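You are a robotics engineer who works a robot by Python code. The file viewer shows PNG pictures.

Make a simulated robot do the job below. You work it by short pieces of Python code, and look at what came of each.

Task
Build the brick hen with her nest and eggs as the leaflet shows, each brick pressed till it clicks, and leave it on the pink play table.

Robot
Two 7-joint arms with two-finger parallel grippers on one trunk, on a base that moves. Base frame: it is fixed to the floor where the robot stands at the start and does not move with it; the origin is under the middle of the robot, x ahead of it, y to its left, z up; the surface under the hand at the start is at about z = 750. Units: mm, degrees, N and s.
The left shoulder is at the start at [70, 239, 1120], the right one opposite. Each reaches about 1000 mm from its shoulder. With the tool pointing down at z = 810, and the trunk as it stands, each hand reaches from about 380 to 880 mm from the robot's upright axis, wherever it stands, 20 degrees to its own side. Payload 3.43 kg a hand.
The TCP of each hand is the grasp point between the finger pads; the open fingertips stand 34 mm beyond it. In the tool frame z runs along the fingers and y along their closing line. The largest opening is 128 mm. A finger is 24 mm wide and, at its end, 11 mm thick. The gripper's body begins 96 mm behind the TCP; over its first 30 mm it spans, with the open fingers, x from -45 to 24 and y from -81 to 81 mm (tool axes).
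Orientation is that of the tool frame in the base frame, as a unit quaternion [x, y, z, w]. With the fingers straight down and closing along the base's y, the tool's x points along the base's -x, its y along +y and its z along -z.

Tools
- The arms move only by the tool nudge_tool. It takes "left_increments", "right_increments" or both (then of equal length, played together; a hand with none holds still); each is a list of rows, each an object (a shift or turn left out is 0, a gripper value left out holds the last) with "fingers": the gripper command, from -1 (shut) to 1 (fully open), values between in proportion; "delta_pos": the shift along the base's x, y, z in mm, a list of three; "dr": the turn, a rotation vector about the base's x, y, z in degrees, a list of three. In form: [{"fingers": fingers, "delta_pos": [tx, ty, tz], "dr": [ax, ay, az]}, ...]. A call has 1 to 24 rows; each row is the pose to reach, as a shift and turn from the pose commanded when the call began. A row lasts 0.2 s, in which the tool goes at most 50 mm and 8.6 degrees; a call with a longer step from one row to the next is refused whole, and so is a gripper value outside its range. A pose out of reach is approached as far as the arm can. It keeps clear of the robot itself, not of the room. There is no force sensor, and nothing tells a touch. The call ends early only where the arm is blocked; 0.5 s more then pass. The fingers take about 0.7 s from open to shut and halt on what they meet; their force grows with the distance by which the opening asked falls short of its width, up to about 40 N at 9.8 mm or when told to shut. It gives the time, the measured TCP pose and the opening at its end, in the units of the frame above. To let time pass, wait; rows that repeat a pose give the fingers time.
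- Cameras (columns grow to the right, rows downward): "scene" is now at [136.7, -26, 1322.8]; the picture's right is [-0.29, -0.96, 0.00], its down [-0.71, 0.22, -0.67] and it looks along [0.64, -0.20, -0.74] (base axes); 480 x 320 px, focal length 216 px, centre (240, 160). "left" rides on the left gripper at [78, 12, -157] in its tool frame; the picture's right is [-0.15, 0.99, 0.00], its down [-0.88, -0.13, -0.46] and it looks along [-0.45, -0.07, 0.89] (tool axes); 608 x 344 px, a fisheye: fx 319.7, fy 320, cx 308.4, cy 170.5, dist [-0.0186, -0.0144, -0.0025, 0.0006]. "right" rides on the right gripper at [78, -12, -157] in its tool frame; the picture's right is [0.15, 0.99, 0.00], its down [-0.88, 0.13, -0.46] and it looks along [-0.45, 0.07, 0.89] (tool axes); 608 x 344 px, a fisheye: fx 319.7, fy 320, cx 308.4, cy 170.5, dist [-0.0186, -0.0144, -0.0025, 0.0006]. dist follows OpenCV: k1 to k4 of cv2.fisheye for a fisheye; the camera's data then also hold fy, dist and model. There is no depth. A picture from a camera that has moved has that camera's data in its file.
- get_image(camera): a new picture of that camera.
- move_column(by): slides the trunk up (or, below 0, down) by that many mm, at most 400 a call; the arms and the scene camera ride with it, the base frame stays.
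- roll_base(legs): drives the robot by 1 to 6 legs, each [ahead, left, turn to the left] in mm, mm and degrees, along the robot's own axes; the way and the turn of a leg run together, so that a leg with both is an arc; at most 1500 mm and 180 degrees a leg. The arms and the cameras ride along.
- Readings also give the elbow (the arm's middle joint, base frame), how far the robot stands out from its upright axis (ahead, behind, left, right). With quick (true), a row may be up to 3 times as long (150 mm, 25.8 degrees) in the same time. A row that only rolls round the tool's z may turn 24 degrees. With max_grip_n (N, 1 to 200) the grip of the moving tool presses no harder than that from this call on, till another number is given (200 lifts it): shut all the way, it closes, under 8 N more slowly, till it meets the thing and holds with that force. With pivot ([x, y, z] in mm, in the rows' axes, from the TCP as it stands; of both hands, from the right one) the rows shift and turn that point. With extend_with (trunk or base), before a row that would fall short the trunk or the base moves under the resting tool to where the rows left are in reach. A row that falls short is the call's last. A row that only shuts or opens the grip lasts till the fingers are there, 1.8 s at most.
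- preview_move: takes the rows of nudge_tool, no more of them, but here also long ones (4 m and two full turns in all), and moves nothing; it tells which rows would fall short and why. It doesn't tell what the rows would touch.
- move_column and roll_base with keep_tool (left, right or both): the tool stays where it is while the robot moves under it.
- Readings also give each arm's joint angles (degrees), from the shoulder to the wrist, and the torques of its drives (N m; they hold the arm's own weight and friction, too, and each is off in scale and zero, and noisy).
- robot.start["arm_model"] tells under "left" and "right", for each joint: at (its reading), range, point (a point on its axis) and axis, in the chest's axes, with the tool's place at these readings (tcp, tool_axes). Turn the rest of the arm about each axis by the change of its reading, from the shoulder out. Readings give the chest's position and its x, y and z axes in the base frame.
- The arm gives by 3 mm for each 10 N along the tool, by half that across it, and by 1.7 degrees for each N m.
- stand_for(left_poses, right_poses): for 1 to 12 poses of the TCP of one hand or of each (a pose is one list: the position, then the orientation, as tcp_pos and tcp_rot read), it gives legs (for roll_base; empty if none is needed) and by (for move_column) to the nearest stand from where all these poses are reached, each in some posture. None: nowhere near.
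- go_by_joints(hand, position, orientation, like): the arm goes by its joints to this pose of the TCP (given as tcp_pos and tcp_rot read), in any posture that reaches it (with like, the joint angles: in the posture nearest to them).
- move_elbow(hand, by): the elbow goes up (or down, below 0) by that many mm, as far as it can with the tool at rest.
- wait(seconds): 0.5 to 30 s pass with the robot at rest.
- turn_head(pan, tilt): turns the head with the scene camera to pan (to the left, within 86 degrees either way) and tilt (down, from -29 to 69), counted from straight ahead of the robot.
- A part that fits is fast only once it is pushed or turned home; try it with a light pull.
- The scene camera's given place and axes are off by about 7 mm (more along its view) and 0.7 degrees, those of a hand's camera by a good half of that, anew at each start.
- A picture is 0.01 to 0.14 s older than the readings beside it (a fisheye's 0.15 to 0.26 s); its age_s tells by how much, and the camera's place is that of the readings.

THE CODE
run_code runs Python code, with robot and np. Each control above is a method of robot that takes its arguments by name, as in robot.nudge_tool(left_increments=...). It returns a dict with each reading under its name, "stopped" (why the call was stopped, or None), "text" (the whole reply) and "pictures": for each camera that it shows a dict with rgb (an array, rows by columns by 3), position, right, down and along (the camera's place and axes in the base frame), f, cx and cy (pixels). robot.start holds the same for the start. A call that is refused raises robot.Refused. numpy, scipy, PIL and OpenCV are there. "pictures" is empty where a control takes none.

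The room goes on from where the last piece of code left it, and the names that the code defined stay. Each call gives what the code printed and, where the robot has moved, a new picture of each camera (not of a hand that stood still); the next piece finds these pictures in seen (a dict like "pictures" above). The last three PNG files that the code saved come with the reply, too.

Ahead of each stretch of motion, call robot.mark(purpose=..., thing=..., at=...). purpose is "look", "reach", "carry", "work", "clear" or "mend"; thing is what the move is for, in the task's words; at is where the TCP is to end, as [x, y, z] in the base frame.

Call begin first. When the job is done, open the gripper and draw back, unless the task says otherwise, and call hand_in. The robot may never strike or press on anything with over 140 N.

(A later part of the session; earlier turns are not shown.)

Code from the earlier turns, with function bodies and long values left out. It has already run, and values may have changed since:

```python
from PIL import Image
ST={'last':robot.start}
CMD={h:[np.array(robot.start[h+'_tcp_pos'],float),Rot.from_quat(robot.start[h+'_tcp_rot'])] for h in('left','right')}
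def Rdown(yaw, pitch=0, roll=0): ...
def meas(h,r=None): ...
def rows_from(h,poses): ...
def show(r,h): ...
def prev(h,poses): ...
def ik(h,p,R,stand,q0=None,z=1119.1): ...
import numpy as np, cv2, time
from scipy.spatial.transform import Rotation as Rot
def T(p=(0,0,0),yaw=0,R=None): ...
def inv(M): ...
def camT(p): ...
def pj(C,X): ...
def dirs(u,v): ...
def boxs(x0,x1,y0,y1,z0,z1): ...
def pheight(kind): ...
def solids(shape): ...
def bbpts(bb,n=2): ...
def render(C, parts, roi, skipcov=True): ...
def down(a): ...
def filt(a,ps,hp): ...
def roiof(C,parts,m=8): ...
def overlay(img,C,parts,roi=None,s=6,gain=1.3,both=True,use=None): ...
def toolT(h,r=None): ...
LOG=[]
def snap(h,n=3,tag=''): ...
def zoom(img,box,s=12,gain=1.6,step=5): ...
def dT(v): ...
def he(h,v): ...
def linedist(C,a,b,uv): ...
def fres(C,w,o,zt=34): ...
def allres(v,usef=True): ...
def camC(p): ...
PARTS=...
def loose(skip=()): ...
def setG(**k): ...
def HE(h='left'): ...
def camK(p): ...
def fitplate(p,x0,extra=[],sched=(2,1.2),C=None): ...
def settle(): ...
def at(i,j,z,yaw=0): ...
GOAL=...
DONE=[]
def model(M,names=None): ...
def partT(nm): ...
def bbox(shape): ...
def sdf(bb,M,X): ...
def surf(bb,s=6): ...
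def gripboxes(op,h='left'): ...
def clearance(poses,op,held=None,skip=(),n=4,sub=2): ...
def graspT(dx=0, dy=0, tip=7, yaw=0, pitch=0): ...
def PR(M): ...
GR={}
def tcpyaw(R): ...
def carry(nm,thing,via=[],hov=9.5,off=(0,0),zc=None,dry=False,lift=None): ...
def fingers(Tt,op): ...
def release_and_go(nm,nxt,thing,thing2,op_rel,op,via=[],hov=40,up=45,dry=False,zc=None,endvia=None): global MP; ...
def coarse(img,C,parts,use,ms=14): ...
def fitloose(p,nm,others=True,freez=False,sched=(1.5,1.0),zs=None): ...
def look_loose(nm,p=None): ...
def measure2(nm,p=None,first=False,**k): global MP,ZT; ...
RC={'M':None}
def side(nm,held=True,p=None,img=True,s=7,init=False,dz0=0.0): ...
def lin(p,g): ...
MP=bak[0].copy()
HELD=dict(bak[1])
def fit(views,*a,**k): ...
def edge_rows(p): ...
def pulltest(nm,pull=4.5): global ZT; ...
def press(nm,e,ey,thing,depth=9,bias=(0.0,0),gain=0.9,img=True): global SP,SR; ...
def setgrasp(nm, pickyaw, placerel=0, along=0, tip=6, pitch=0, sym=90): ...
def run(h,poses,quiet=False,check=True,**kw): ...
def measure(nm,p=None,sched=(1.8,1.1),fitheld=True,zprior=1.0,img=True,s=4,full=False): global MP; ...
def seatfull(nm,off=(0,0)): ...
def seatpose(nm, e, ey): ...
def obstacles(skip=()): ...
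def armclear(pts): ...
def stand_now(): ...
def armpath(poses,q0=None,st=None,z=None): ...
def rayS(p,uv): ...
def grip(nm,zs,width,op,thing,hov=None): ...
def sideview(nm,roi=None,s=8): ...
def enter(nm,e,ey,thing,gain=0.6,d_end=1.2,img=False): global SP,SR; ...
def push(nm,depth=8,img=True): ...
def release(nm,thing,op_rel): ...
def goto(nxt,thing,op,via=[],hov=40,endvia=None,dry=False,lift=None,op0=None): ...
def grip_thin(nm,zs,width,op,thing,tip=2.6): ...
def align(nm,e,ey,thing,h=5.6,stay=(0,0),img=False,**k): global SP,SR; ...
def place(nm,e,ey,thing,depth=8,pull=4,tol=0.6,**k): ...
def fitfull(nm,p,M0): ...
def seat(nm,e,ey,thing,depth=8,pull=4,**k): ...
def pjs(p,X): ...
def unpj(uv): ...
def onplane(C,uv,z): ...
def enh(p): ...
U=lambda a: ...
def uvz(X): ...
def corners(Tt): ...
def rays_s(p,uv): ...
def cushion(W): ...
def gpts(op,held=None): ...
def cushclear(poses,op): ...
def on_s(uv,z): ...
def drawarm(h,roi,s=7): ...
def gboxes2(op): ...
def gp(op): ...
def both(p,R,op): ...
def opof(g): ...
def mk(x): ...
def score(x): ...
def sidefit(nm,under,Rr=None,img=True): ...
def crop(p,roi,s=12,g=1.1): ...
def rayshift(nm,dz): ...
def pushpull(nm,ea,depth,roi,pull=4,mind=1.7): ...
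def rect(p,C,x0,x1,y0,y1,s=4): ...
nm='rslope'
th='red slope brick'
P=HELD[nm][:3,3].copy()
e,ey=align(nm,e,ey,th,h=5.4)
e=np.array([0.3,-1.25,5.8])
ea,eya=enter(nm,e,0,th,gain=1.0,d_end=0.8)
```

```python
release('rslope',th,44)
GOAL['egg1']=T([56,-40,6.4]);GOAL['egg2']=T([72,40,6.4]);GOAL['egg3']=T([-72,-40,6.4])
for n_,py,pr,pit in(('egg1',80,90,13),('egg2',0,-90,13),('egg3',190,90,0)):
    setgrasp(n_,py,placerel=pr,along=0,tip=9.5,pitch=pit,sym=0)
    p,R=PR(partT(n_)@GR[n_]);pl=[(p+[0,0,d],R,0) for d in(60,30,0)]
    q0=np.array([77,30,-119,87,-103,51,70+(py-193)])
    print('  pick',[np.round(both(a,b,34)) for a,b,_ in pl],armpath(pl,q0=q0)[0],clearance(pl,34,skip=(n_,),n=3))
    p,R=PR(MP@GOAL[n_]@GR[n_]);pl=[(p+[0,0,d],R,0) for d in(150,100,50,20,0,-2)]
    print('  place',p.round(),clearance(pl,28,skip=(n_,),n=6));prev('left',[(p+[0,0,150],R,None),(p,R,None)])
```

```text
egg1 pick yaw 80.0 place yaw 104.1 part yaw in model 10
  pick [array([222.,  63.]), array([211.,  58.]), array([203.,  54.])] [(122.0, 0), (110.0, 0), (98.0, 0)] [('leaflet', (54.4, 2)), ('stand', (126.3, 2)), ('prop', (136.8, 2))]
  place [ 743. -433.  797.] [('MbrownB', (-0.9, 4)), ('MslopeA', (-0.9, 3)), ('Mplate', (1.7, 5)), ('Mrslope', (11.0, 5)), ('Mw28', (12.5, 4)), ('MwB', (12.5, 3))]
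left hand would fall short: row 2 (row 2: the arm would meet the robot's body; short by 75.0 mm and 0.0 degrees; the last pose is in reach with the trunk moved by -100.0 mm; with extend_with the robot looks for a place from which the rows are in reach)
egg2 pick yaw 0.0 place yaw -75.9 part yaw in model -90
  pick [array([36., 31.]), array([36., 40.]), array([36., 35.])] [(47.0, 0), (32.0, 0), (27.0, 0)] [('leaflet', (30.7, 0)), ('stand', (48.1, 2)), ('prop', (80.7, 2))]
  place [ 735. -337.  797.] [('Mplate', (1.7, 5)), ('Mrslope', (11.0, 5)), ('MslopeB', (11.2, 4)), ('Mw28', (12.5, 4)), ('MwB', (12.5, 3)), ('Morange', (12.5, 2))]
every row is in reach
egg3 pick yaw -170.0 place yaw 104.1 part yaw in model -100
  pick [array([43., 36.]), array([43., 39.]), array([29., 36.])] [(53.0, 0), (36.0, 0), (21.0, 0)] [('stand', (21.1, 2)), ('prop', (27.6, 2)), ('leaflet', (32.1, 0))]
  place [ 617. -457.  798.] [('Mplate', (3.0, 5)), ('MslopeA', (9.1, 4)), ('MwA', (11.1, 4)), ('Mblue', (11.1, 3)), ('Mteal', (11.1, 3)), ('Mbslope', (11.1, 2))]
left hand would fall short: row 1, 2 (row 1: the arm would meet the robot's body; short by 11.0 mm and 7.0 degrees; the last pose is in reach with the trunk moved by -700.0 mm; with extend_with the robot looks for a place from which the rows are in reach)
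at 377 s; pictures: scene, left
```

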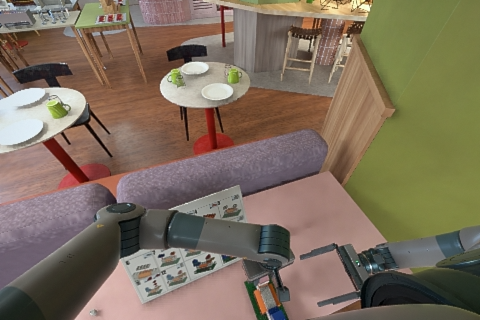

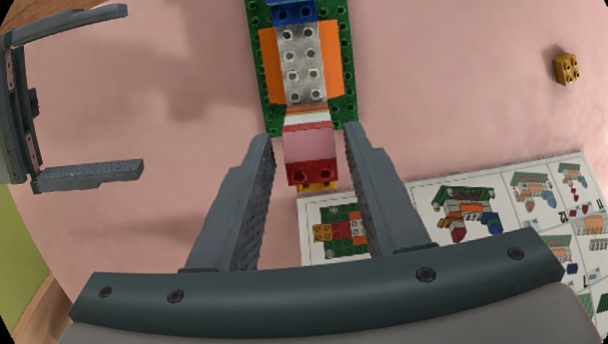

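```python
def prev2(L,Rp):
    r=robot.preview_move(left_increments=rows_from('left',L),right_increments=rows_from('right',Rp));return r['text']
pR,RR=CMD['right'];back=MP[:3,:3]@np.array([0,-1,0.])
for n_ in('egg1','egg3'):
    p,R=PR(MP@GOAL[n_]@GR[n_]);p1=CMD['left'][0]+[0,0,60]
    for d in((0,0),(40,0),(70,0),(100,0),(60,-30),(140,0)):
        pr_=pR+back*d[0]+[0,0,d[1]]
        print(n_,d,prev2([(p1,CMD['left'][1],None),(p+[0,0,150],R,None),(p+[0,0,75],R,None),(p,R,None)],[(pr_,RR,None)]*4)[:150])
for pr in(90,97,104,110):
  for pit in(13,16):
    setgrasp('egg1',80,placerel=pr,along=0,tip=9.5,pitch=pit,sym=0)
    p,R=PR(MP@GOAL['egg1']@GR['egg1']);pl=[(p+[0,0,d],R,0) for d in(150,125,100,75,50,35,20,10,0,-2)]
    print(pr,pit,clearance(pl,22,skip=('egg1',),n=6))
```

```text
egg1 (0, 0) left hand would fall short: row 4 (row 4: the arm would meet the robot's body; short by 64.0 mm and 0.0 degrees; the last pose is in reach with the tr
egg1 (40, 0) left hand would fall short: row 4 (row 4: the arm would meet the robot's body; short by 64.0 mm and 0.0 degrees; the last pose is in reach with the tr
egg1 (70, 0) left hand would fall short: row 4 (row 4: the arm would meet the robot's body; short by 64.0 mm and 0.0 degrees; the last pose is in reach with the tr
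egg1 (100, 0) left hand would fall short: row 4 (row 4: the arm would meet the robot's body; short by 64.0 mm and 0.0 degrees; the last pose is in reach with the tr
egg1 (60, -30) left hand would fall short: row 4 (row 4: the arm would meet the robot's body; short by 64.0 mm and 0.0 degrees; the last pose is in reach with the tr
egg1 (140, 0) left hand would fall short: row 4 (row 4: the arm would meet the robot's body; short by 56.0 mm and 0.0 degrees; the last pose is in reach with the tr
egg3 (0, 0) left hand would fall short: row 2, 3, 4 (row 2: the arm would meet the robot's body; short by 11.0 mm and 7.0 degrees; the last pose is in reach with 
egg3 (40, 0) left hand would fall short: row 2, 3, 4 (row 2: the arm would meet the robot's body; short by 11.0 mm and 7.0 degrees; the last pose is in reach with 
egg3 (70, 0) left hand would fall short: row 2, 3, 4 (row 2: the arm would meet the robot's body; short by 11.0 mm and 7.0 degrees; the last pose is in reach with 
egg3 (100, 0) left hand would fall short: row 2, 3, 4 (row 2: the arm would meet the robot's body; short by 11.0 mm and 7.0 degrees; the last pose is in reach with 
egg3 (60, -30) left hand would fall short: row 2, 3, 4 (row 2: the arm would meet the robot's body; short by 11.0 mm and 7.0 degrees; the last pose is in reach with 
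egg3 (140, 0) left hand would fall short: row 2, 3, 4 (row 2: the arm would meet the robot's body; short by 10.0 mm and 8.0 degrees; the last pose is in reach with 
egg1 pick yaw 80.0 place yaw 104.1 part yaw in model 10
90 13 [('Mplate', (1.7, 9)), ('MbrownB', (2.1, 7)), ('MslopeA', (2.1, 5)), ('Mrslope', (11.0, 9)), ('Mw28', (12.5, 7)), ('MwB', (12.5, 6))]
egg1 pick yaw 80.0 place yaw 104.1 part yaw in model 10
90 16 [('Mplate', (1.3, 9)), ('MbrownB', (2.1, 7)), ('MslopeA', (2.1, 5)), ('Mw28', (12.6, 6)), ('MwB', (12.6, 4)), ('Morange', (12.6, 4))]
egg1 pick yaw 80.0 place yaw 111.1 part yaw in model 17
97 13 [('MbrownB', (0.9, 9)), ('MslopeA', (0.9, 6)), ('Mplate', (1.1, 9)), ('Mred23', (9.9, 3)), ('Myplate', (9.9, 3)), ('Mrslope', (10.0, 9))]
egg1 pick yaw 80.0 place yaw 111.1 part yaw in model 17
97 16 [('MbrownB', (0.9, 7)), ('MslopeA', (0.9, 5)), ('Mplate', (0.9, 9)), ('Mred23', (10.0, 3)), ('Myplate', (10.0, 3)), ('Mw28', (11.5, 7))]
egg1 pick yaw 80.0 place yaw 118.1 part yaw in model 24
104 13 [('Mplate', (0.3, 9)), ('MbrownB', (2.1, 7)), ('MslopeA', (2.1, 4)), ('Mred23', (7.5, 3)), ('Myplate', (7.5, 3)), ('Mrslope', (9.3, 9))]
egg1 pick yaw 80.0 place yaw 118.1 part yaw in model 24
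104 16 [('Mplate', (-0.3, 9)), ('MbrownB', (2.3, 9)), ('MslopeA', (2.3, 6)), ('Mred23', (7.6, 3)), ('Myplate', (7.6, 3)), ('Mw28', (10.3, 7))]
egg1 pick yaw 80.0 place yaw 124.1 part yaw in model 30
110 13 [('Mplate', (0.3, 9)), ('MbrownB', (4.7, 9)), ('MslopeA', (4.7, 6)), ('Mred23', (5.6, 3)), ('Myplate', (5.6, 3)), ('Mw28', (8.4, 7))]
egg1 pick yaw 80.0 place yaw 124.1 part yaw in model 30
110 16 [('Mplate', (-0.3, 9)), ('MbrownB', (4.8, 7)), ('MslopeA', (4.8, 5)), ('Mred23', (5.8, 3)), ('Myplate', (5.8, 3)), ('Mw28', (8.5, 6))]
at 377 s; pictures: scene
```

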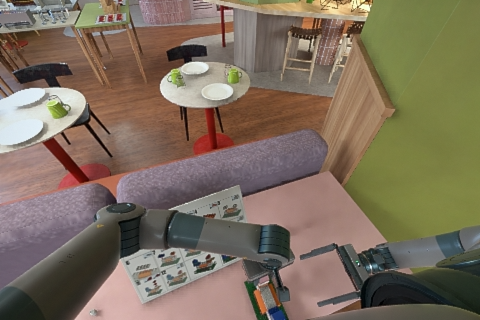

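```python
setgrasp('egg1',80,placerel=90,along=0,tip=9.5,pitch=13,sym=0)
st1,z1=stand_now()
def standT(st,z): return T([st[0],st[1],z],st[2])
def prevat(st,z,poses):
    K=standT(st1,z1)@inv(standT(st,z));L=[(*PR(K@T(p,R=R)),None) for p,R in poses]
    return robot.preview_move(left_increments=rows_from('left',L))['text']
def seq(n_,kind,hs):
    p,R=PR((MP@GOAL[n_] if kind=='place' else partT(n_))@GR[n_]);return [(p+[0,0,h],R) for h in hs]
P_all=[list(map(float,np.r_[p,R.as_quat()])) for n_ in('egg1','egg2','egg3') for k in('pick','place') for p,R in seq(n_,k,(120,0))]
print(robot.stand_for(left_poses=P_all)['text'])
for st,z in(((423,-283,-5),1420),((423,-283,-15),1420),((380,-290,-5),1420),((380,-290,-15),1420),((340,-296,-15),1420),((380,-290,-15),1340),((420,-340,9.4),1420),((400,-380,0),1400),((340,-296,9.4),1420),((340,-296,9.4),1320)):
    out=[]
    for n_ in('egg1','egg2','egg3'):
        t=prevat(st,z,[(CMD['left'][0]+[0,0,50],CMD['left'][1])]+seq(n_,'place',(150,75,-8)));out.append('ok' if 'every row' in t else t[28:95])
    cl=[]
    for n_,q7 in(('egg2',-120),('egg3',60)):
        p,R=seq(n_,'pick',(0,))[0];q,e_,pts=ik('left',p,R,st,q0=np.array([77,30,-119,87,-103,51,q7]),z=z);cl.append((armclear(pts),round(e_),round(np.linalg.norm(pts[5]-pts[1]))))
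    print(st,z,out,cl)
```

```text
egg1 pick yaw 80.0 place yaw 104.1 part yaw in model 10
legs: [[75.0, -75.0, 0.0]]
by: 0.0
(423, -283, -5) 1420 ['ok', 'ok', 'ok'] [(26.0, 0, 579), (28.0, 0, 635)]
(423, -283, -15) 1420 ['ok', 'ok', 'ok'] [(26.0, 0, 561), (28.0, 0, 603)]
(380, -290, -5) 1420 ['ok', 'ok', 'ok'] [(27.0, 0, 610), (24.0, 0, 668)]
(380, -290, -15) 1420 ['ok', 'ok', 'ok'] [(26.0, 0, 590), (27.0, 0, 635)]
(340, -296, -15) 1420 ['ok', 'ok', 'ok'] [(27.0, 0, 619), (24.0, 0, 667)]
(380, -290, -15) 1340 ['ok', 'ok', 'ok'] [(26.0, 0, 539), (28.0, 0, 589)]
(420, -340, 9.4) 1420 ['ok', 'ok', 'ok'] [(27.0, 0, 637), (20.0, 0, 682)]
(400, -380, 0) 1400 ['ok', 'ok', 'ok'] [(27.0, 0, 630), (22.0, 0, 653)]
(340, -296, 9.4) 1420 ["row 4 (row 4: the arm would meet the robot's body; short by 41.0 mm", 'ok', 'ok'] [(27.0, 0, 681), (6.0, 0, 752)]
(340, -296, 9.4) 1320 ['ok', 'ok', 'ok'] [(27.0, 0, 627), (7.0, 0, 705)]
at 377 s; pictures: scene
```

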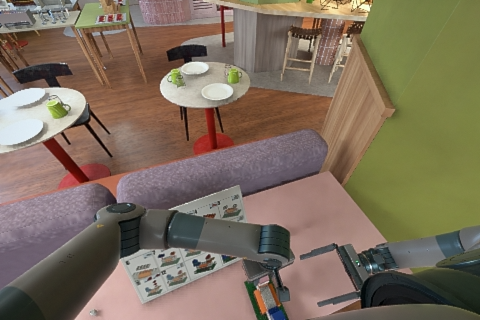

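```python
stN=(392,-296,-8)
qR=np.array(ST['last']['right_joint angles'])
for t in(0.5,1):
    s_=tuple(np.array(st1)+(np.array(stN)-st1)*t);q,e_,pts=ik('right',*meas('right',ST['last']),s_,q0=qR,z=z1);print(q.round(),round(e_,1),pts[3].round(),np.linalg.norm(pts[5]-pts[1]).round())
for n_ in('egg1','egg2','egg3'): print(prevat(stN,z1,[(CMD['left'][0]+[0,0,50],CMD['left'][1])]+seq(n_,'place',(150,75,-8)))[:100])
nm='egg1';th='egg'
PARTS[nm][1]+=1;PARTS[nm][2]-=2
p,R=PR(partT(nm)@GR[nm])
via=[((700,-200,935),Rdown(35,3)),((695,30,880),Rdown(65,10))]
pl=goto(nm,th,36,via=via,endvia=p+[-3,-25,60],dry=True,op0=44);print([np.round(a) for a,b,c in pl],armpath(pl)[0])
```

```text
[  21.   58.  -85.   76.  -13.   64. -150.] 0.0 [ 579. -873. 1187.] 647.0
[  30.   50.  -87.   71.  -21.   67. -141.] 0.0 [ 538. -866. 1164.] 663.0
every row is in reach
every row is in reach
every row is in reach
16 rows; clear [('Mrslope', (23.8, 0)), ('egg1', (26.9, 13)), ('leaflet', (28.8, 9)), ('Mred22', (42.1, 0))] at grip [('leaflet', (52.2, 0)), ('stand', (123.9, 0)), ('prop', (134.9, 0)), ('right', (565.8, 0))]
every row is in reach
[array([ 718., -390.,  933.]), array([ 716., -369.,  952.]), array([ 713., -330.,  949.]), array([ 709., -289.,  945.]), array([ 705., -249.,  940.]), array([ 701., -208.,  935.]), array([ 699., -168.,  927.]), array([ 698., -128.,  918.]), array([698., -88., 908.]), array([697., -48., 899.]), array([696.,  -7., 889.]), array([697.,  32., 879.]), array([702.,  72., 868.]), array([709., 111., 857.]), array([714., 148., 842.]), array([716., 162., 830.])] [(110.0, 0), (113.0, 0), (110.0, 0), (109.0, 0), (112.0, 0), (127.0, 0), (148.0, 0), (160.0, 0), (169.0, 0), (174.0, 0), (172.0, 0), (161.0, 0), (141.0, 0), (125.0, 0), (115.0, 0), (112.0, 0)]
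at 377 s; pictures: scene
```

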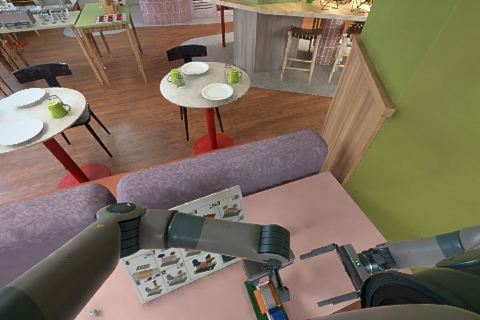

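```python
via=[((690,-200,935),Rdown(35,3)),((680,30,880),Rdown(65,10))]
goto(nm,th,36,via=via,endvia=p+[-8,-25,60],op0=44)
b={h:meas(h,ST['last']) for h in('left','right')}
r=robot.roll_base(legs=[[-32,-10,-17]],keep_tool='both');ST['last']=r;print(r['stopped'],r['robot x, y, heading'],r['left_joint angles'],r['right_joint angles'])
settle()
for h in b:
    p_,R_=meas(h,ST['last']);print(h,'moved',p_-b[h][0],(R_*b[h][1].inv()).as_rotvec(degrees=True))
show(ST['last'],'left')
```

```text
16 rows; clear [('Mrslope', (24.2, 0)), ('egg1', (26.9, 13)), ('leaflet', (40.1, 10)), ('Mred22', (42.4, 0))] at grip [('leaflet', (52.2, 0)), ('stand', (123.9, 0)), ('prop', (134.9, 0)), ('right', (565.8, 0))]
left t 380.7 pos [715.9 164.1 831.3] err [-0.18  1.96  0.97] rot err [-0.17  0.41  0.08] open 35.5 stopped None
left t 381.2 pos [716.1 163.8 831. ] err [0.02 1.66 0.67] rot err [-0.08  0.5  -0.07] open 35.5 stopped None
None [390.9, -289.7, -7.8] [38.3, 75.4, -102.6, 118.6, -149.7, 59.3, -22.0] [31.6, 50.8, -89.7, 71.7, -18.5, 65.9, -142.4]
left moved [ 2.1 -2.1  0.9] [-0.26 -0.18 -0.35]
right moved [0.2 0.1 0.2] [-0.01  0.23 -0.02]
left t 384.9 pos [718.2 161.7 831.9] err [ 2.12 -0.44  1.57] rot err [-0.34  0.32 -0.42] open 35.5 stopped None
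at 385 s; pictures: scene, left
```

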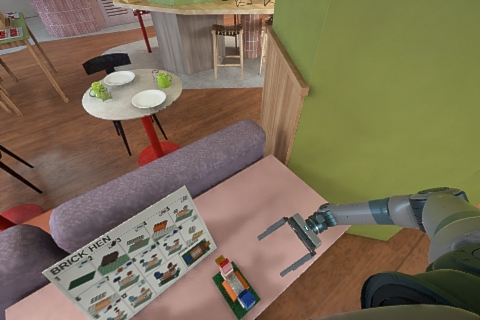

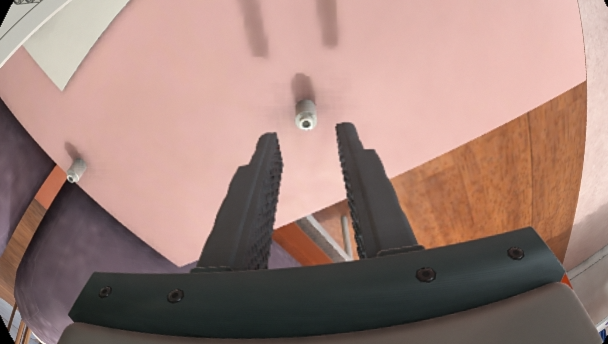

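```python
p_,R_=meas('left',ST['last']);CMD['left']=[p_-[0.5,1,1.2],Rot.from_rotvec([0.1,-0.2,0],degrees=True)*R_];CMD['right']=list(meas('right',ST['last']))
st1,z1=stand_now()
q=snap('left',5,'egg1 hover');zs=look_loose(nm,q)
x,V=fitloose(q,nm);Image.fromarray(overlay(q['rgb'],*V['scene'](x),s=12,use=[0],gain=1.1)).save('o.png');print(solids(PARTS[nm][0]))
```

```text
egg1 coarse [ 2.42 -1.71] 0.8 fit [720.17 168.61 747.25   0.  ] shift [ 2.76 -1.06 -0.45  0.  ] [0.17 0.48 0.82 0.01] 0.84
table here in command frame 747.9 (reading says 747.9 ) pose [720.07 168.25   0.  ]
egg1 coarse [-0.  0.] 0.83 fit [720.05 168.24 747.9   -0.  ] shift [-0.01 -0.01  0.2  -0.  ] [0.07 0.08 0.01 0.01] 0.84
[['cyl', (0, 0, 7.8, 0, 19.2, 0), (-8, 8, -8, 8, 0, 19.2)], ['cyl', (0.0, 0.0, 4.7, 19.2, 23.7, 3.1), (-4.7, 4.7, -4.7, 4.7, 19.2, 23.7)]]
at 385 s; pictures: o.png
```

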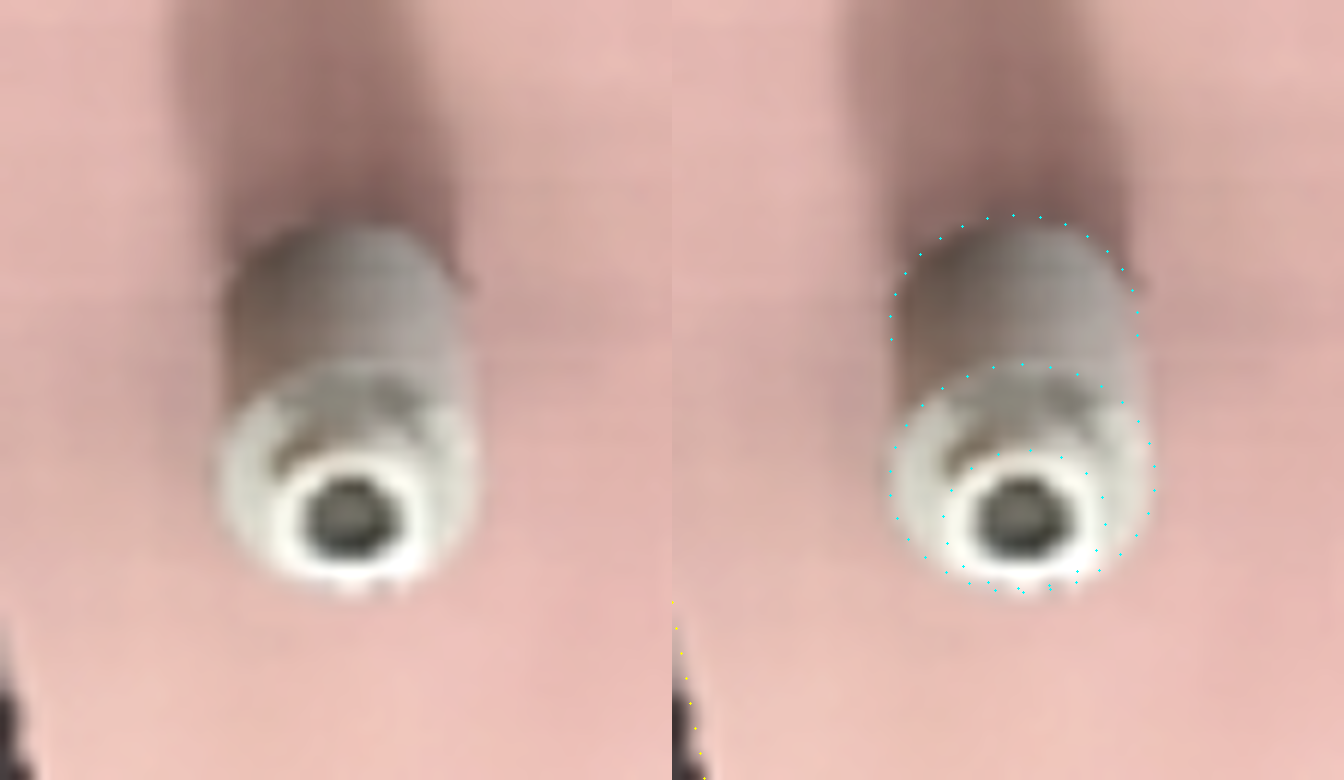

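```python
setgrasp('egg1',80,placerel=90,along=0.5,tip=9.5,pitch=13,sym=0)
r=grip(nm,zs,16,36,th);settle();show(ST['last'],'left')
q=snap('left',4,'egg1 held');x,V=fitloose(q,nm,freez=True)
H=inv(q['cmd'])@T(x[:3],0);print('egg in tool',H[:3,3],'wanted',inv(GR[nm])[:3,3]);HELD[nm]=inv(GR[nm]).copy();HELD[nm][:3,3]=H[:3,3]
Image.fromarray(overlay(q['rgb'],*V['scene'](x),s=12,use=[0],gain=1.1)).save('o.png')
```

```text
egg1 pick yaw 80.0 place yaw 104.1 part yaw in model 10
left t 387.0 pos [719.1 161.1 791.3] err [ 0.27 -0.11  0.77] rot err [ 0.31  0.22 -0.02] open 14.2 stopped None
left t 387.5 pos [718.9 161.2 791.3] err [ 0.07 -0.01  0.77] rot err [ 0.31  0.22 -0.02] open 14.2 stopped None
egg1 coarse [0.23 0.72] 0.82 fit [720.76 170.02 747.25   0.  ] shift [ 0.69  1.77 -0.45  0.  ] [0.15 0.57 0.82 0.01] 0.74
egg in tool [ 0.95 -0.37 44.19] wanted [ 2.62 -0.   43.14]
at 387 s; pictures: scene, left, o.png
```

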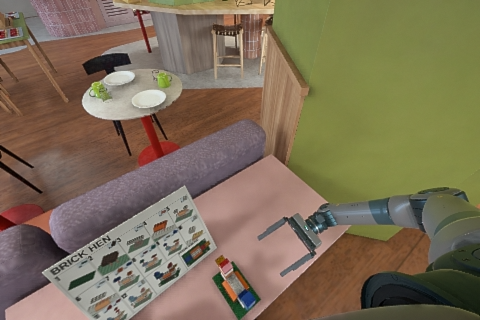

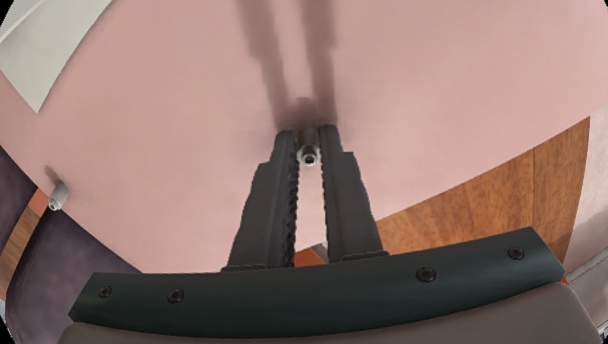

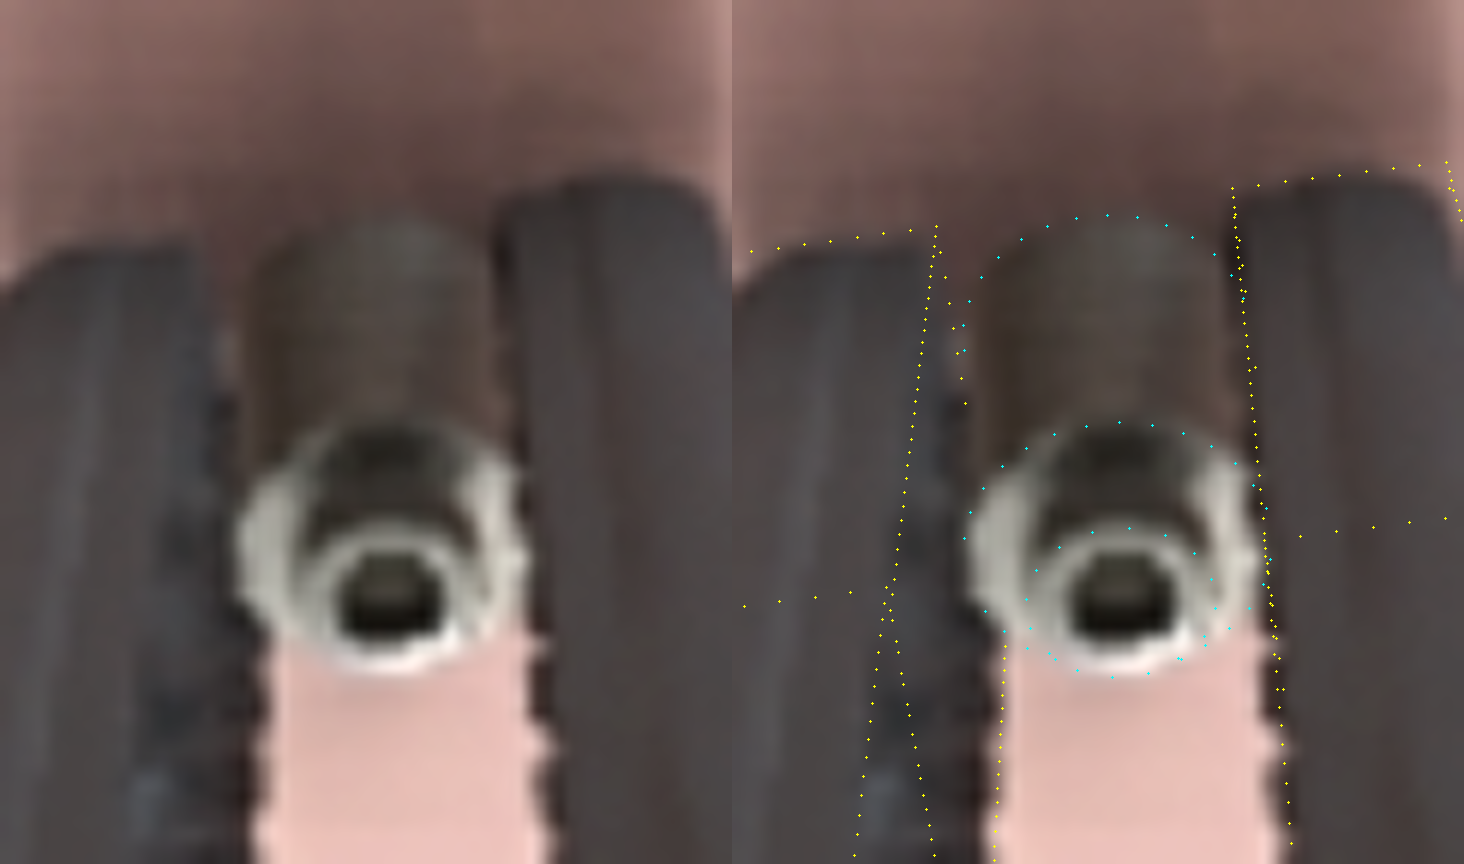

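```python
p0=CMD['left'][0]
via=[((682,30,885),Rdown(88,13)),((715,-300,965),Rdown(102,13))]
pl=carry(nm,th,via=via,hov=12,off=(4,-6),zc=965,lift=p0+[-4,-4,45],dry=True);print([np.round(a) for a,b,c in pl]);prev('left',pl[:24]);prev('left',pl[1::2])
print(clearance(pl[-9:],15,held=(PARTS[nm][0],HELD[nm]),skip=(nm,),n=7,sub=2))
```

```text
23 rows; clear [('MslopeA', (10.2, 18)), ('MbrownB', (14.7, 19)), ('Mrslope', (17.5, 16)), ('Mplate', (17.5, 19))]
[array([717., 159., 813.]), array([710., 139., 840.]), array([701., 104., 856.]), array([692.,  67., 870.]), array([685.,  30., 884.]), array([686.,  -9., 894.]), array([690., -48., 904.]), array([694., -88., 914.]), array([ 698., -127.,  923.]), array([ 702., -167.,  933.]), array([ 706., -206.,  942.]), array([ 710., -245.,  952.]), array([ 714., -285.,  960.]), array([ 721., -324.,  965.]), array([ 730., -364.,  965.]), array([ 740., -403.,  965.]), array([ 747., -430.,  952.]), array([ 748., -437.,  918.]), array([ 748., -437.,  878.]), array([ 748., -437.,  837.]), array([ 748., -437.,  819.]), array([ 748., -437.,  812.]), array([ 748., -437.,  809.])]
every row is in reach
every row is in reach
[('Mplate', (6.9, 8)), ('MslopeA', (9.8, 5)), ('MbrownB', (9.9, 8)), ('Mrslope', (15.7, 3)), ('Mw28', (18.0, 8)), ('MwB', (18.0, 6)), ('Morange', (18.0, 5))]
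at 387 s; pictures: scene
```

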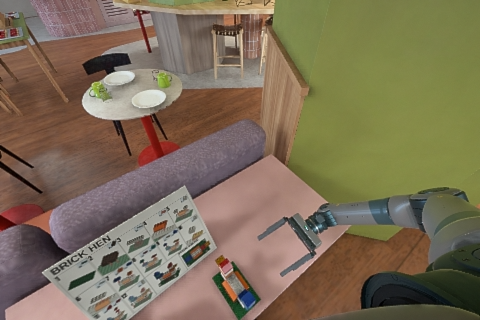

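```python
via=[((682,30,885),Rdown(88,13)),((715,-300,965),Rdown(102,13)),((750,-448,962),Rdown(104,13))]
r=carry(nm,th,via=via,hov=12,off=(4,-6),zc=880,lift=p0+[-4,-4,45]);show(ST['last'],'left');print(ST['last']['left_joint angles'])
H0=HELD[nm].copy()
e,ey=measure2(nm,first=True)
```

```text
23 rows; clear [('MslopeA', (10.2, 18)), ('MbrownB', (14.7, 19)), ('Mplate', (17.5, 19)), ('MwB', (18.0, 19))]
left t 392.8 pos [ 747.1 -436.8  808.6] err [-1.24  0.5  -0.13] rot err [-0.    0.13 -0.16] open 14.2 stopped None
left t 393.3 pos [ 747.1 -436.8  808.7] err [-1.24  0.5  -0.03] rot err [-0.    0.13 -0.16] open 14.2 stopped None
[51.9, -4.4, -106.8, 80.6, -120.9, 85.2, 26.8]
coarse model [0.53 1.05] 0.69 held [ 0.09 -0.76] 0.6
model moved [-0.09  0.29  0.05  0.19] expl 0.64 at [ 677.59 -399.04  748.38] 14.27
held moved [ 0.81 -0.01 -0.34 -0.    0.  ] sd [0.47 0.11 0.66 0.01 0.01] expl 0.53; in tool [ 0.98 -0.28 44.53]
ERROR along,across,height [ 3.45 -5.46 10.34] yaw -0.19 lean [0. 0.]
at 393 s; pictures: scene, left, o.png
```

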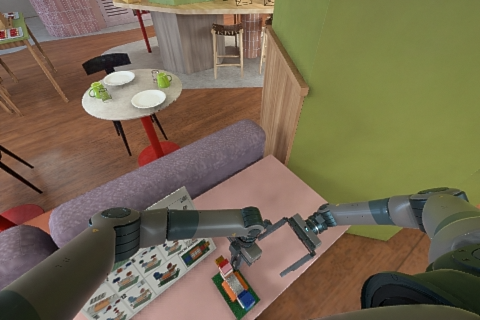

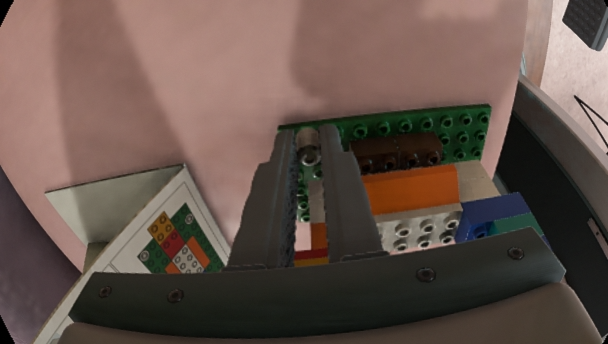

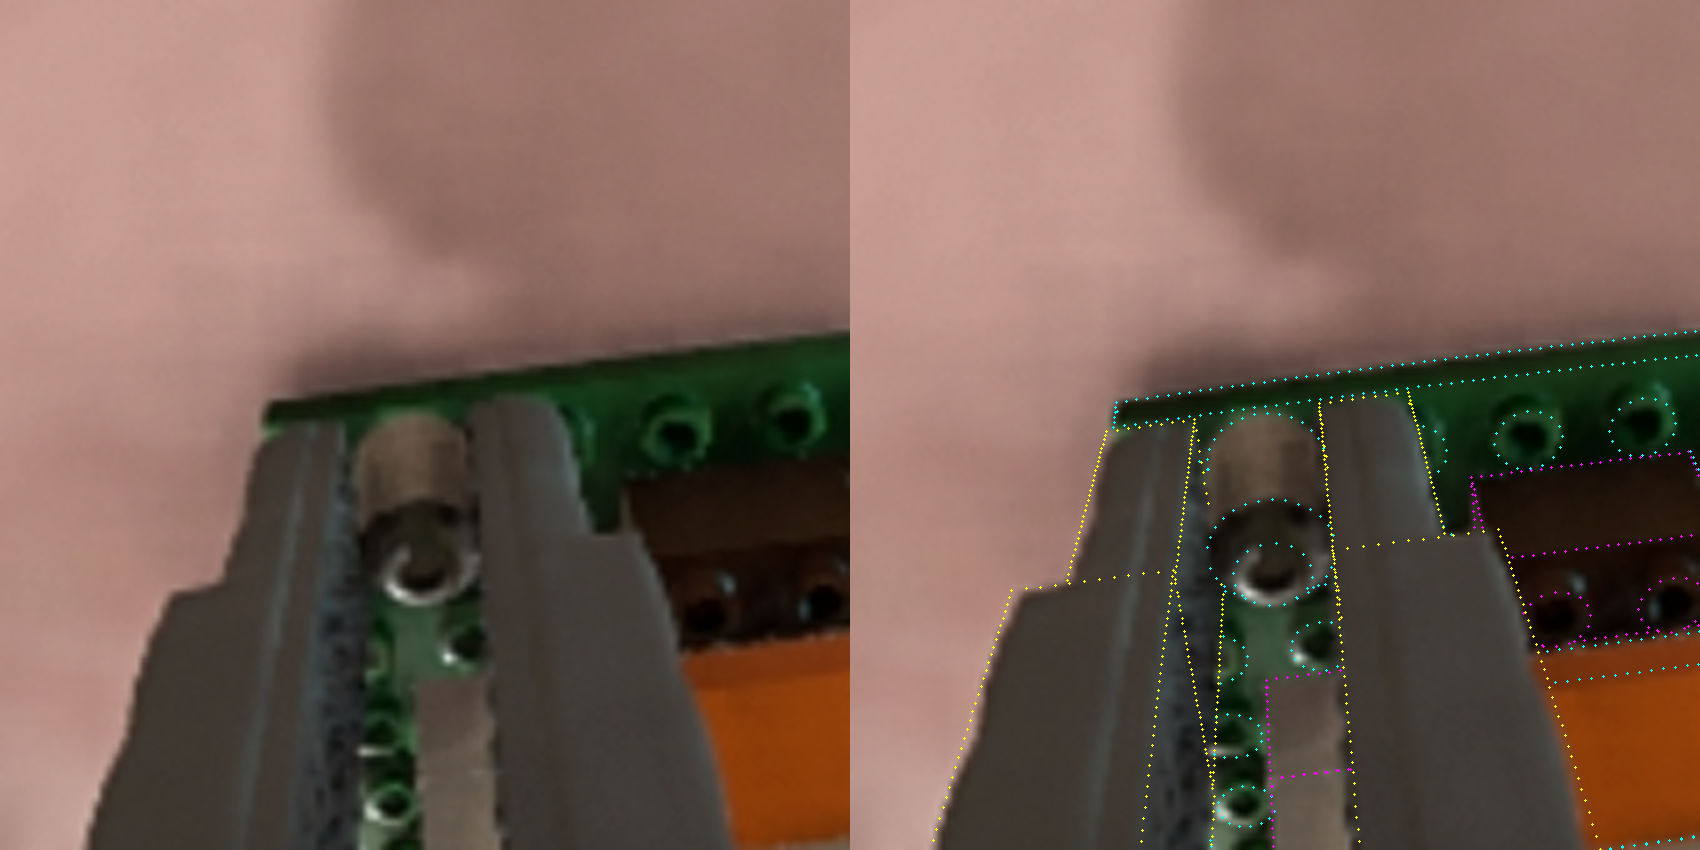

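```python
def stereo(nm,q=None,Rr=None,img=True,full=False,wl=1.0):
    # egg relative to the model from both hand cameras; MP must be fresh from measure2
    q=q or LOG[max(i for i,l in enumerate(LOG) if l['h']=='left')];Rr=Rr or snap('right',6)
    names=[n for n in DONE if n!=nm];n=len(names)+1;sh=PARTS[nm][0];Tt=q['cmd'];op=q['op']+1.2
    Mh=Tt@HELD[nm];g=GOAL[nm][:3,3];piv=MP@T(g)
    low=[0]+[1+names.index(k) for k in('brownA','brownB','w28','wA','wB','slopeA','egg1','egg2','egg3') if k in names]
    D=lambda x:piv@dT(x)@inv(piv)
    C0=RC['C'];fg=fingers(Tt,op);rf=fingers(toolT('right'),128);rf=[(s,C0@inv(camT(Rr))@M) for s,M in rf]
    cam=lambda x:inv(D(x))@C0
    x,sd,i1=fit([dict(img=Rr['rgb'],scene=lambda x:(cam(x),model(MP,names)+[(('box',-9,9,-9,9,-1,25),Mh)]+fg+rf),use=low,fm=2)],np.zeros(6),[.3,.3,.3,.2,.2,.2],iters=5,sched=(2.5,1.5,1) if full else (1.2,),prior=[5,3,5,.5,.5,.5])
    Cr=cam(x);RC['C']=Cr
    mv=lambda y:T(MP[:3,:3]@y)@Mh
    Vl=dict(img=q['rgb'],scene=lambda y:(camK(q),model(MP,names)+[(sh,mv(y))]+fg),use=[n],fm=1,w=wl)
    Vr=dict(img=Rr['rgb'],scene=lambda y:(Cr,model(MP,names)+[(sh,mv(y))]+fg),use=[n],fm=1)
    y,sd2,i2=fit([Vl,Vr],np.zeros(3),[.25,.25,.25],iters=6,sched=(1.0,),prior=[2,2,2])
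    e=(inv(MP)@mv(y))[:3,3]-g
    print('right cam shift',x,'expl %.2f'%i1[0]['expl'],'| egg shift',y,sd2,[round(i['expl'],2) for i in i2],'-> ERROR',e)
    if img:
        C_,parts=Vr['scene'](y);Image.fromarray(overlay(Rr['rgb'],C_,parts,s=9,roi=roiof(C_,[parts[n]],26),gain=1.3)).save('o2.png')
    return e,inv(Tt)@mv(y)
es,Hs=stereo(nm,full=True);print(Hs[:3,3])
```

```text
right cam shift [-1.53 -4.69  0.1  -0.53 -0.11 -0.51] expl 0.34 | egg shift [-0.12 -1.04  1.39] [0.12 0.34 0.43] [np.float64(0.53), np.float64(0.84)] -> ERROR [ 3.33 -6.5  11.73]
[ 1.68 -0.17 42.94]
at 393 s; pictures: o2.png
```

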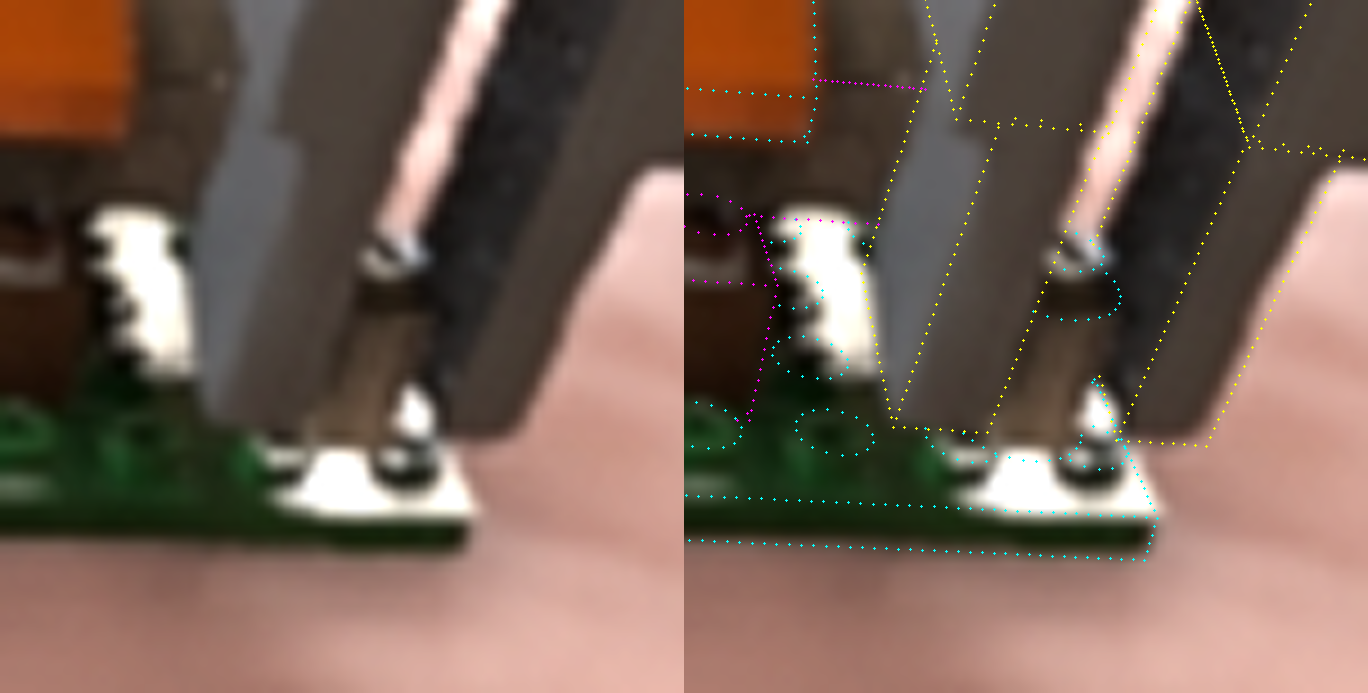

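```python
HELD[nm][:3,3]=0.5*(HELD[nm][:3,3]+Hs[:3,3]);HELD[nm][1,3]=-0.25
e,ey=measure2(nm,zprior=.1,sched=(1.3,),img=False)
e,ey=align(nm,e,0,th,h=5.8,img=True)
es,Hs=stereo(nm)
```

```text
model moved [ 0.   -0.02  0.07  0.  ] expl 0.65 at [ 677.6  -399.06  748.4 ] 14.28
held moved [-0.02  0.02  0.    0.    0.  ] sd [0.13 0.11 0.1  0.01 0.01] expl 0.54; in tool [ 1.35 -0.23 43.73]
ERROR along,across,height [ 3.39 -5.99 11.02] yaw -0.19 lean [0. 0.]
left t 395.2 pos [ 742.7 -430.9  802.3] err [-0.9   1.43 -1.21] rot err [0.07 0.17 0.13] open 14.2 stopped None
model moved [ 0.46 -0.04 -1.4  -0.34] expl 0.63 at [ 678.05 -398.99  748.11] 13.93
held moved [ 0.13 -0.13 -0.03  0.    0.  ] sd [0.16 0.09 0.19 0.01 0.01] expl 0.55; in tool [ 1.24 -0.36 43.79]
ERROR along,across,height [-0.1   0.5   6.05] yaw 0.34 lean [-0.  0.]
right cam shift [-0.35 -0.22  0.72 -0.04 -0.18  0.07] expl 0.43 | egg shift [ 0.02  0.31 -0.43] [0.09 0.39 0.51] [np.float64(0.55), np.float64(0.64)] -> ERROR [-0.08  0.81  5.62]
at 395 s; pictures: scene, left, o.png, o2.png
```

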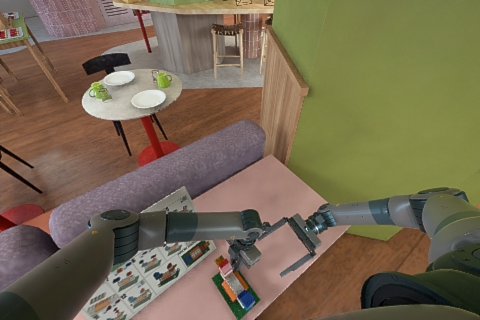

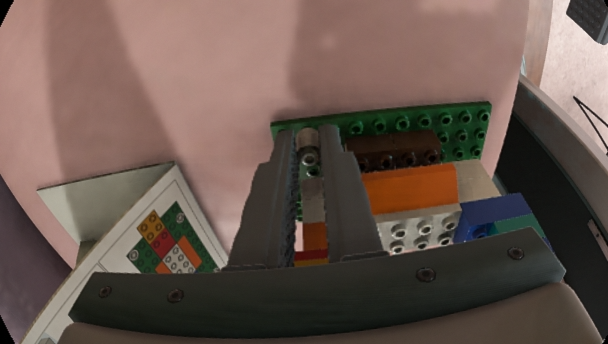

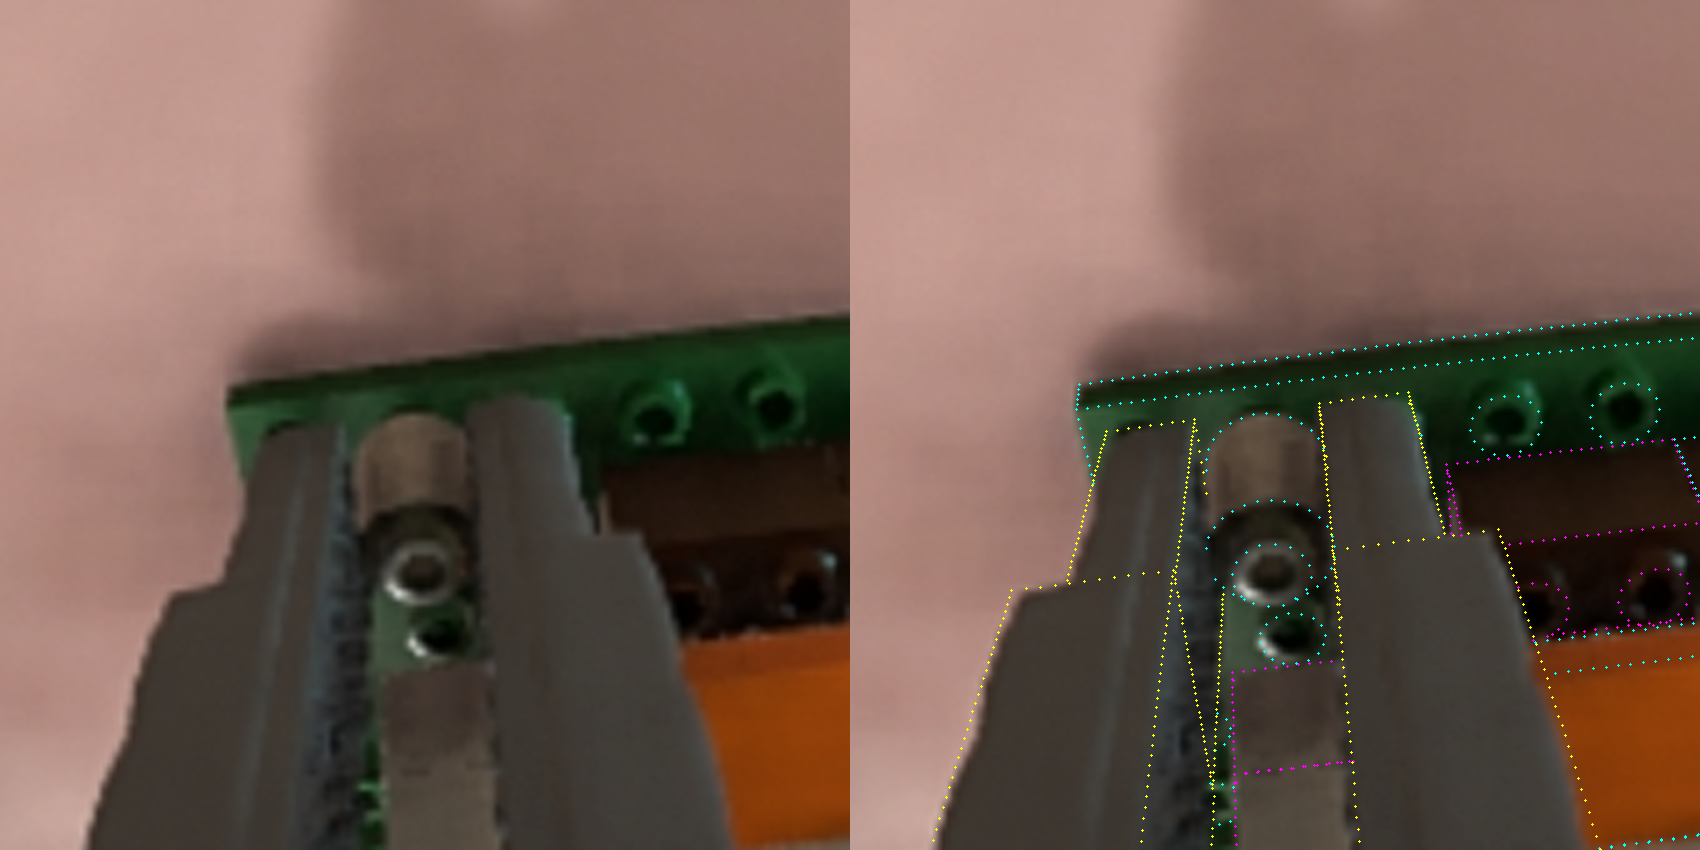

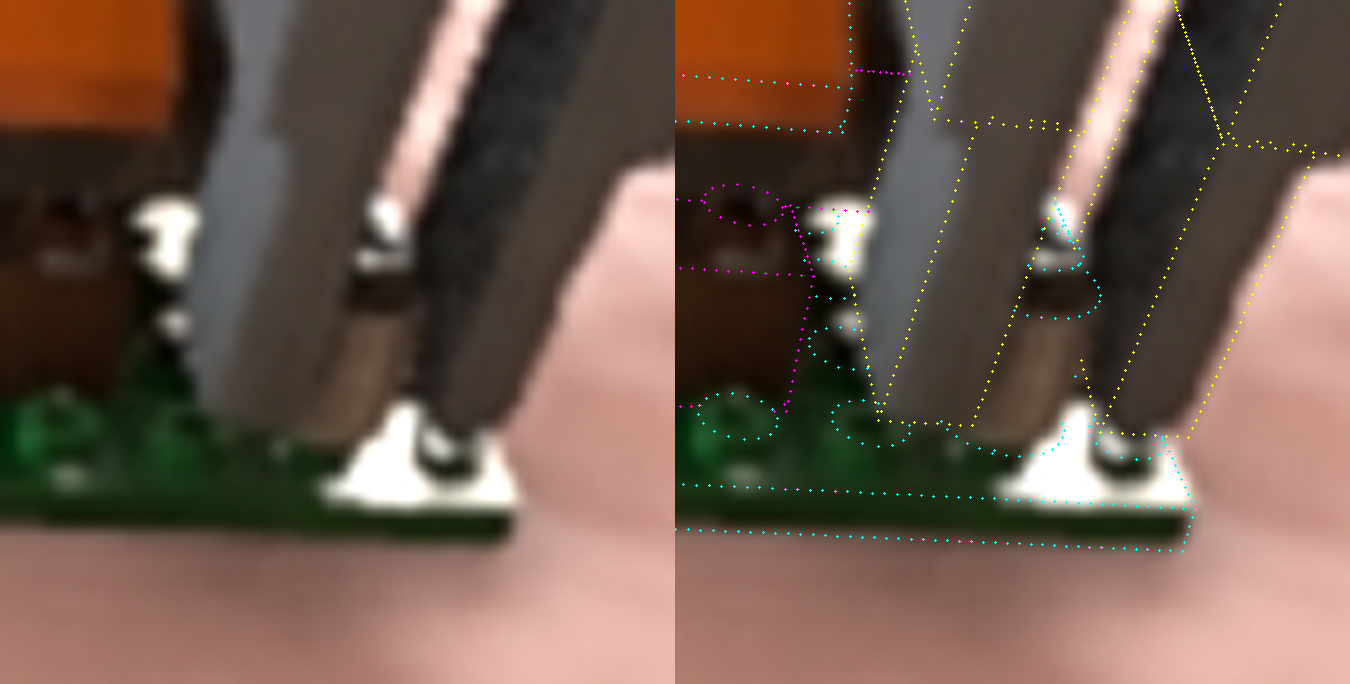

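```python
ea,eya=enter(nm,np.array([-0.1,0.5,5.9]),0,th,gain=0.8,d_end=0.8,img=True)
es,Hs=stereo(nm)
```

```text
left t 396.6 pos [ 743.4 -432.2  800.9] err [-0.33  0.51  2.64] rot err [0.14 0.31 0.  ] open 14.2 stopped None
model moved [-0.32 -0.41  0.98  0.04] expl 0.66 at [ 677.84 -399.47  746.63] 13.97
held moved [-0.05  0.   -0.01  0.   -0.  ] sd [0.11 0.08 0.1  0.01 0.01] expl 0.61; in tool [ 1.29 -0.36 43.78]
ERROR along,across,height [0.28 0.43 2.27] yaw -0.04 lean [-0. -0.]
right cam shift [ 0.13 -0.03  1.54  0.04 -0.05 -0.22] expl 0.52 | egg shift [ 0.02  0.4  -0.54] [0.08 0.33 0.41] [np.float64(0.61), np.float64(0.71)] -> ERROR [0.3  0.83 1.74]
at 397 s; pictures: scene, left, o.png, o2.png
```

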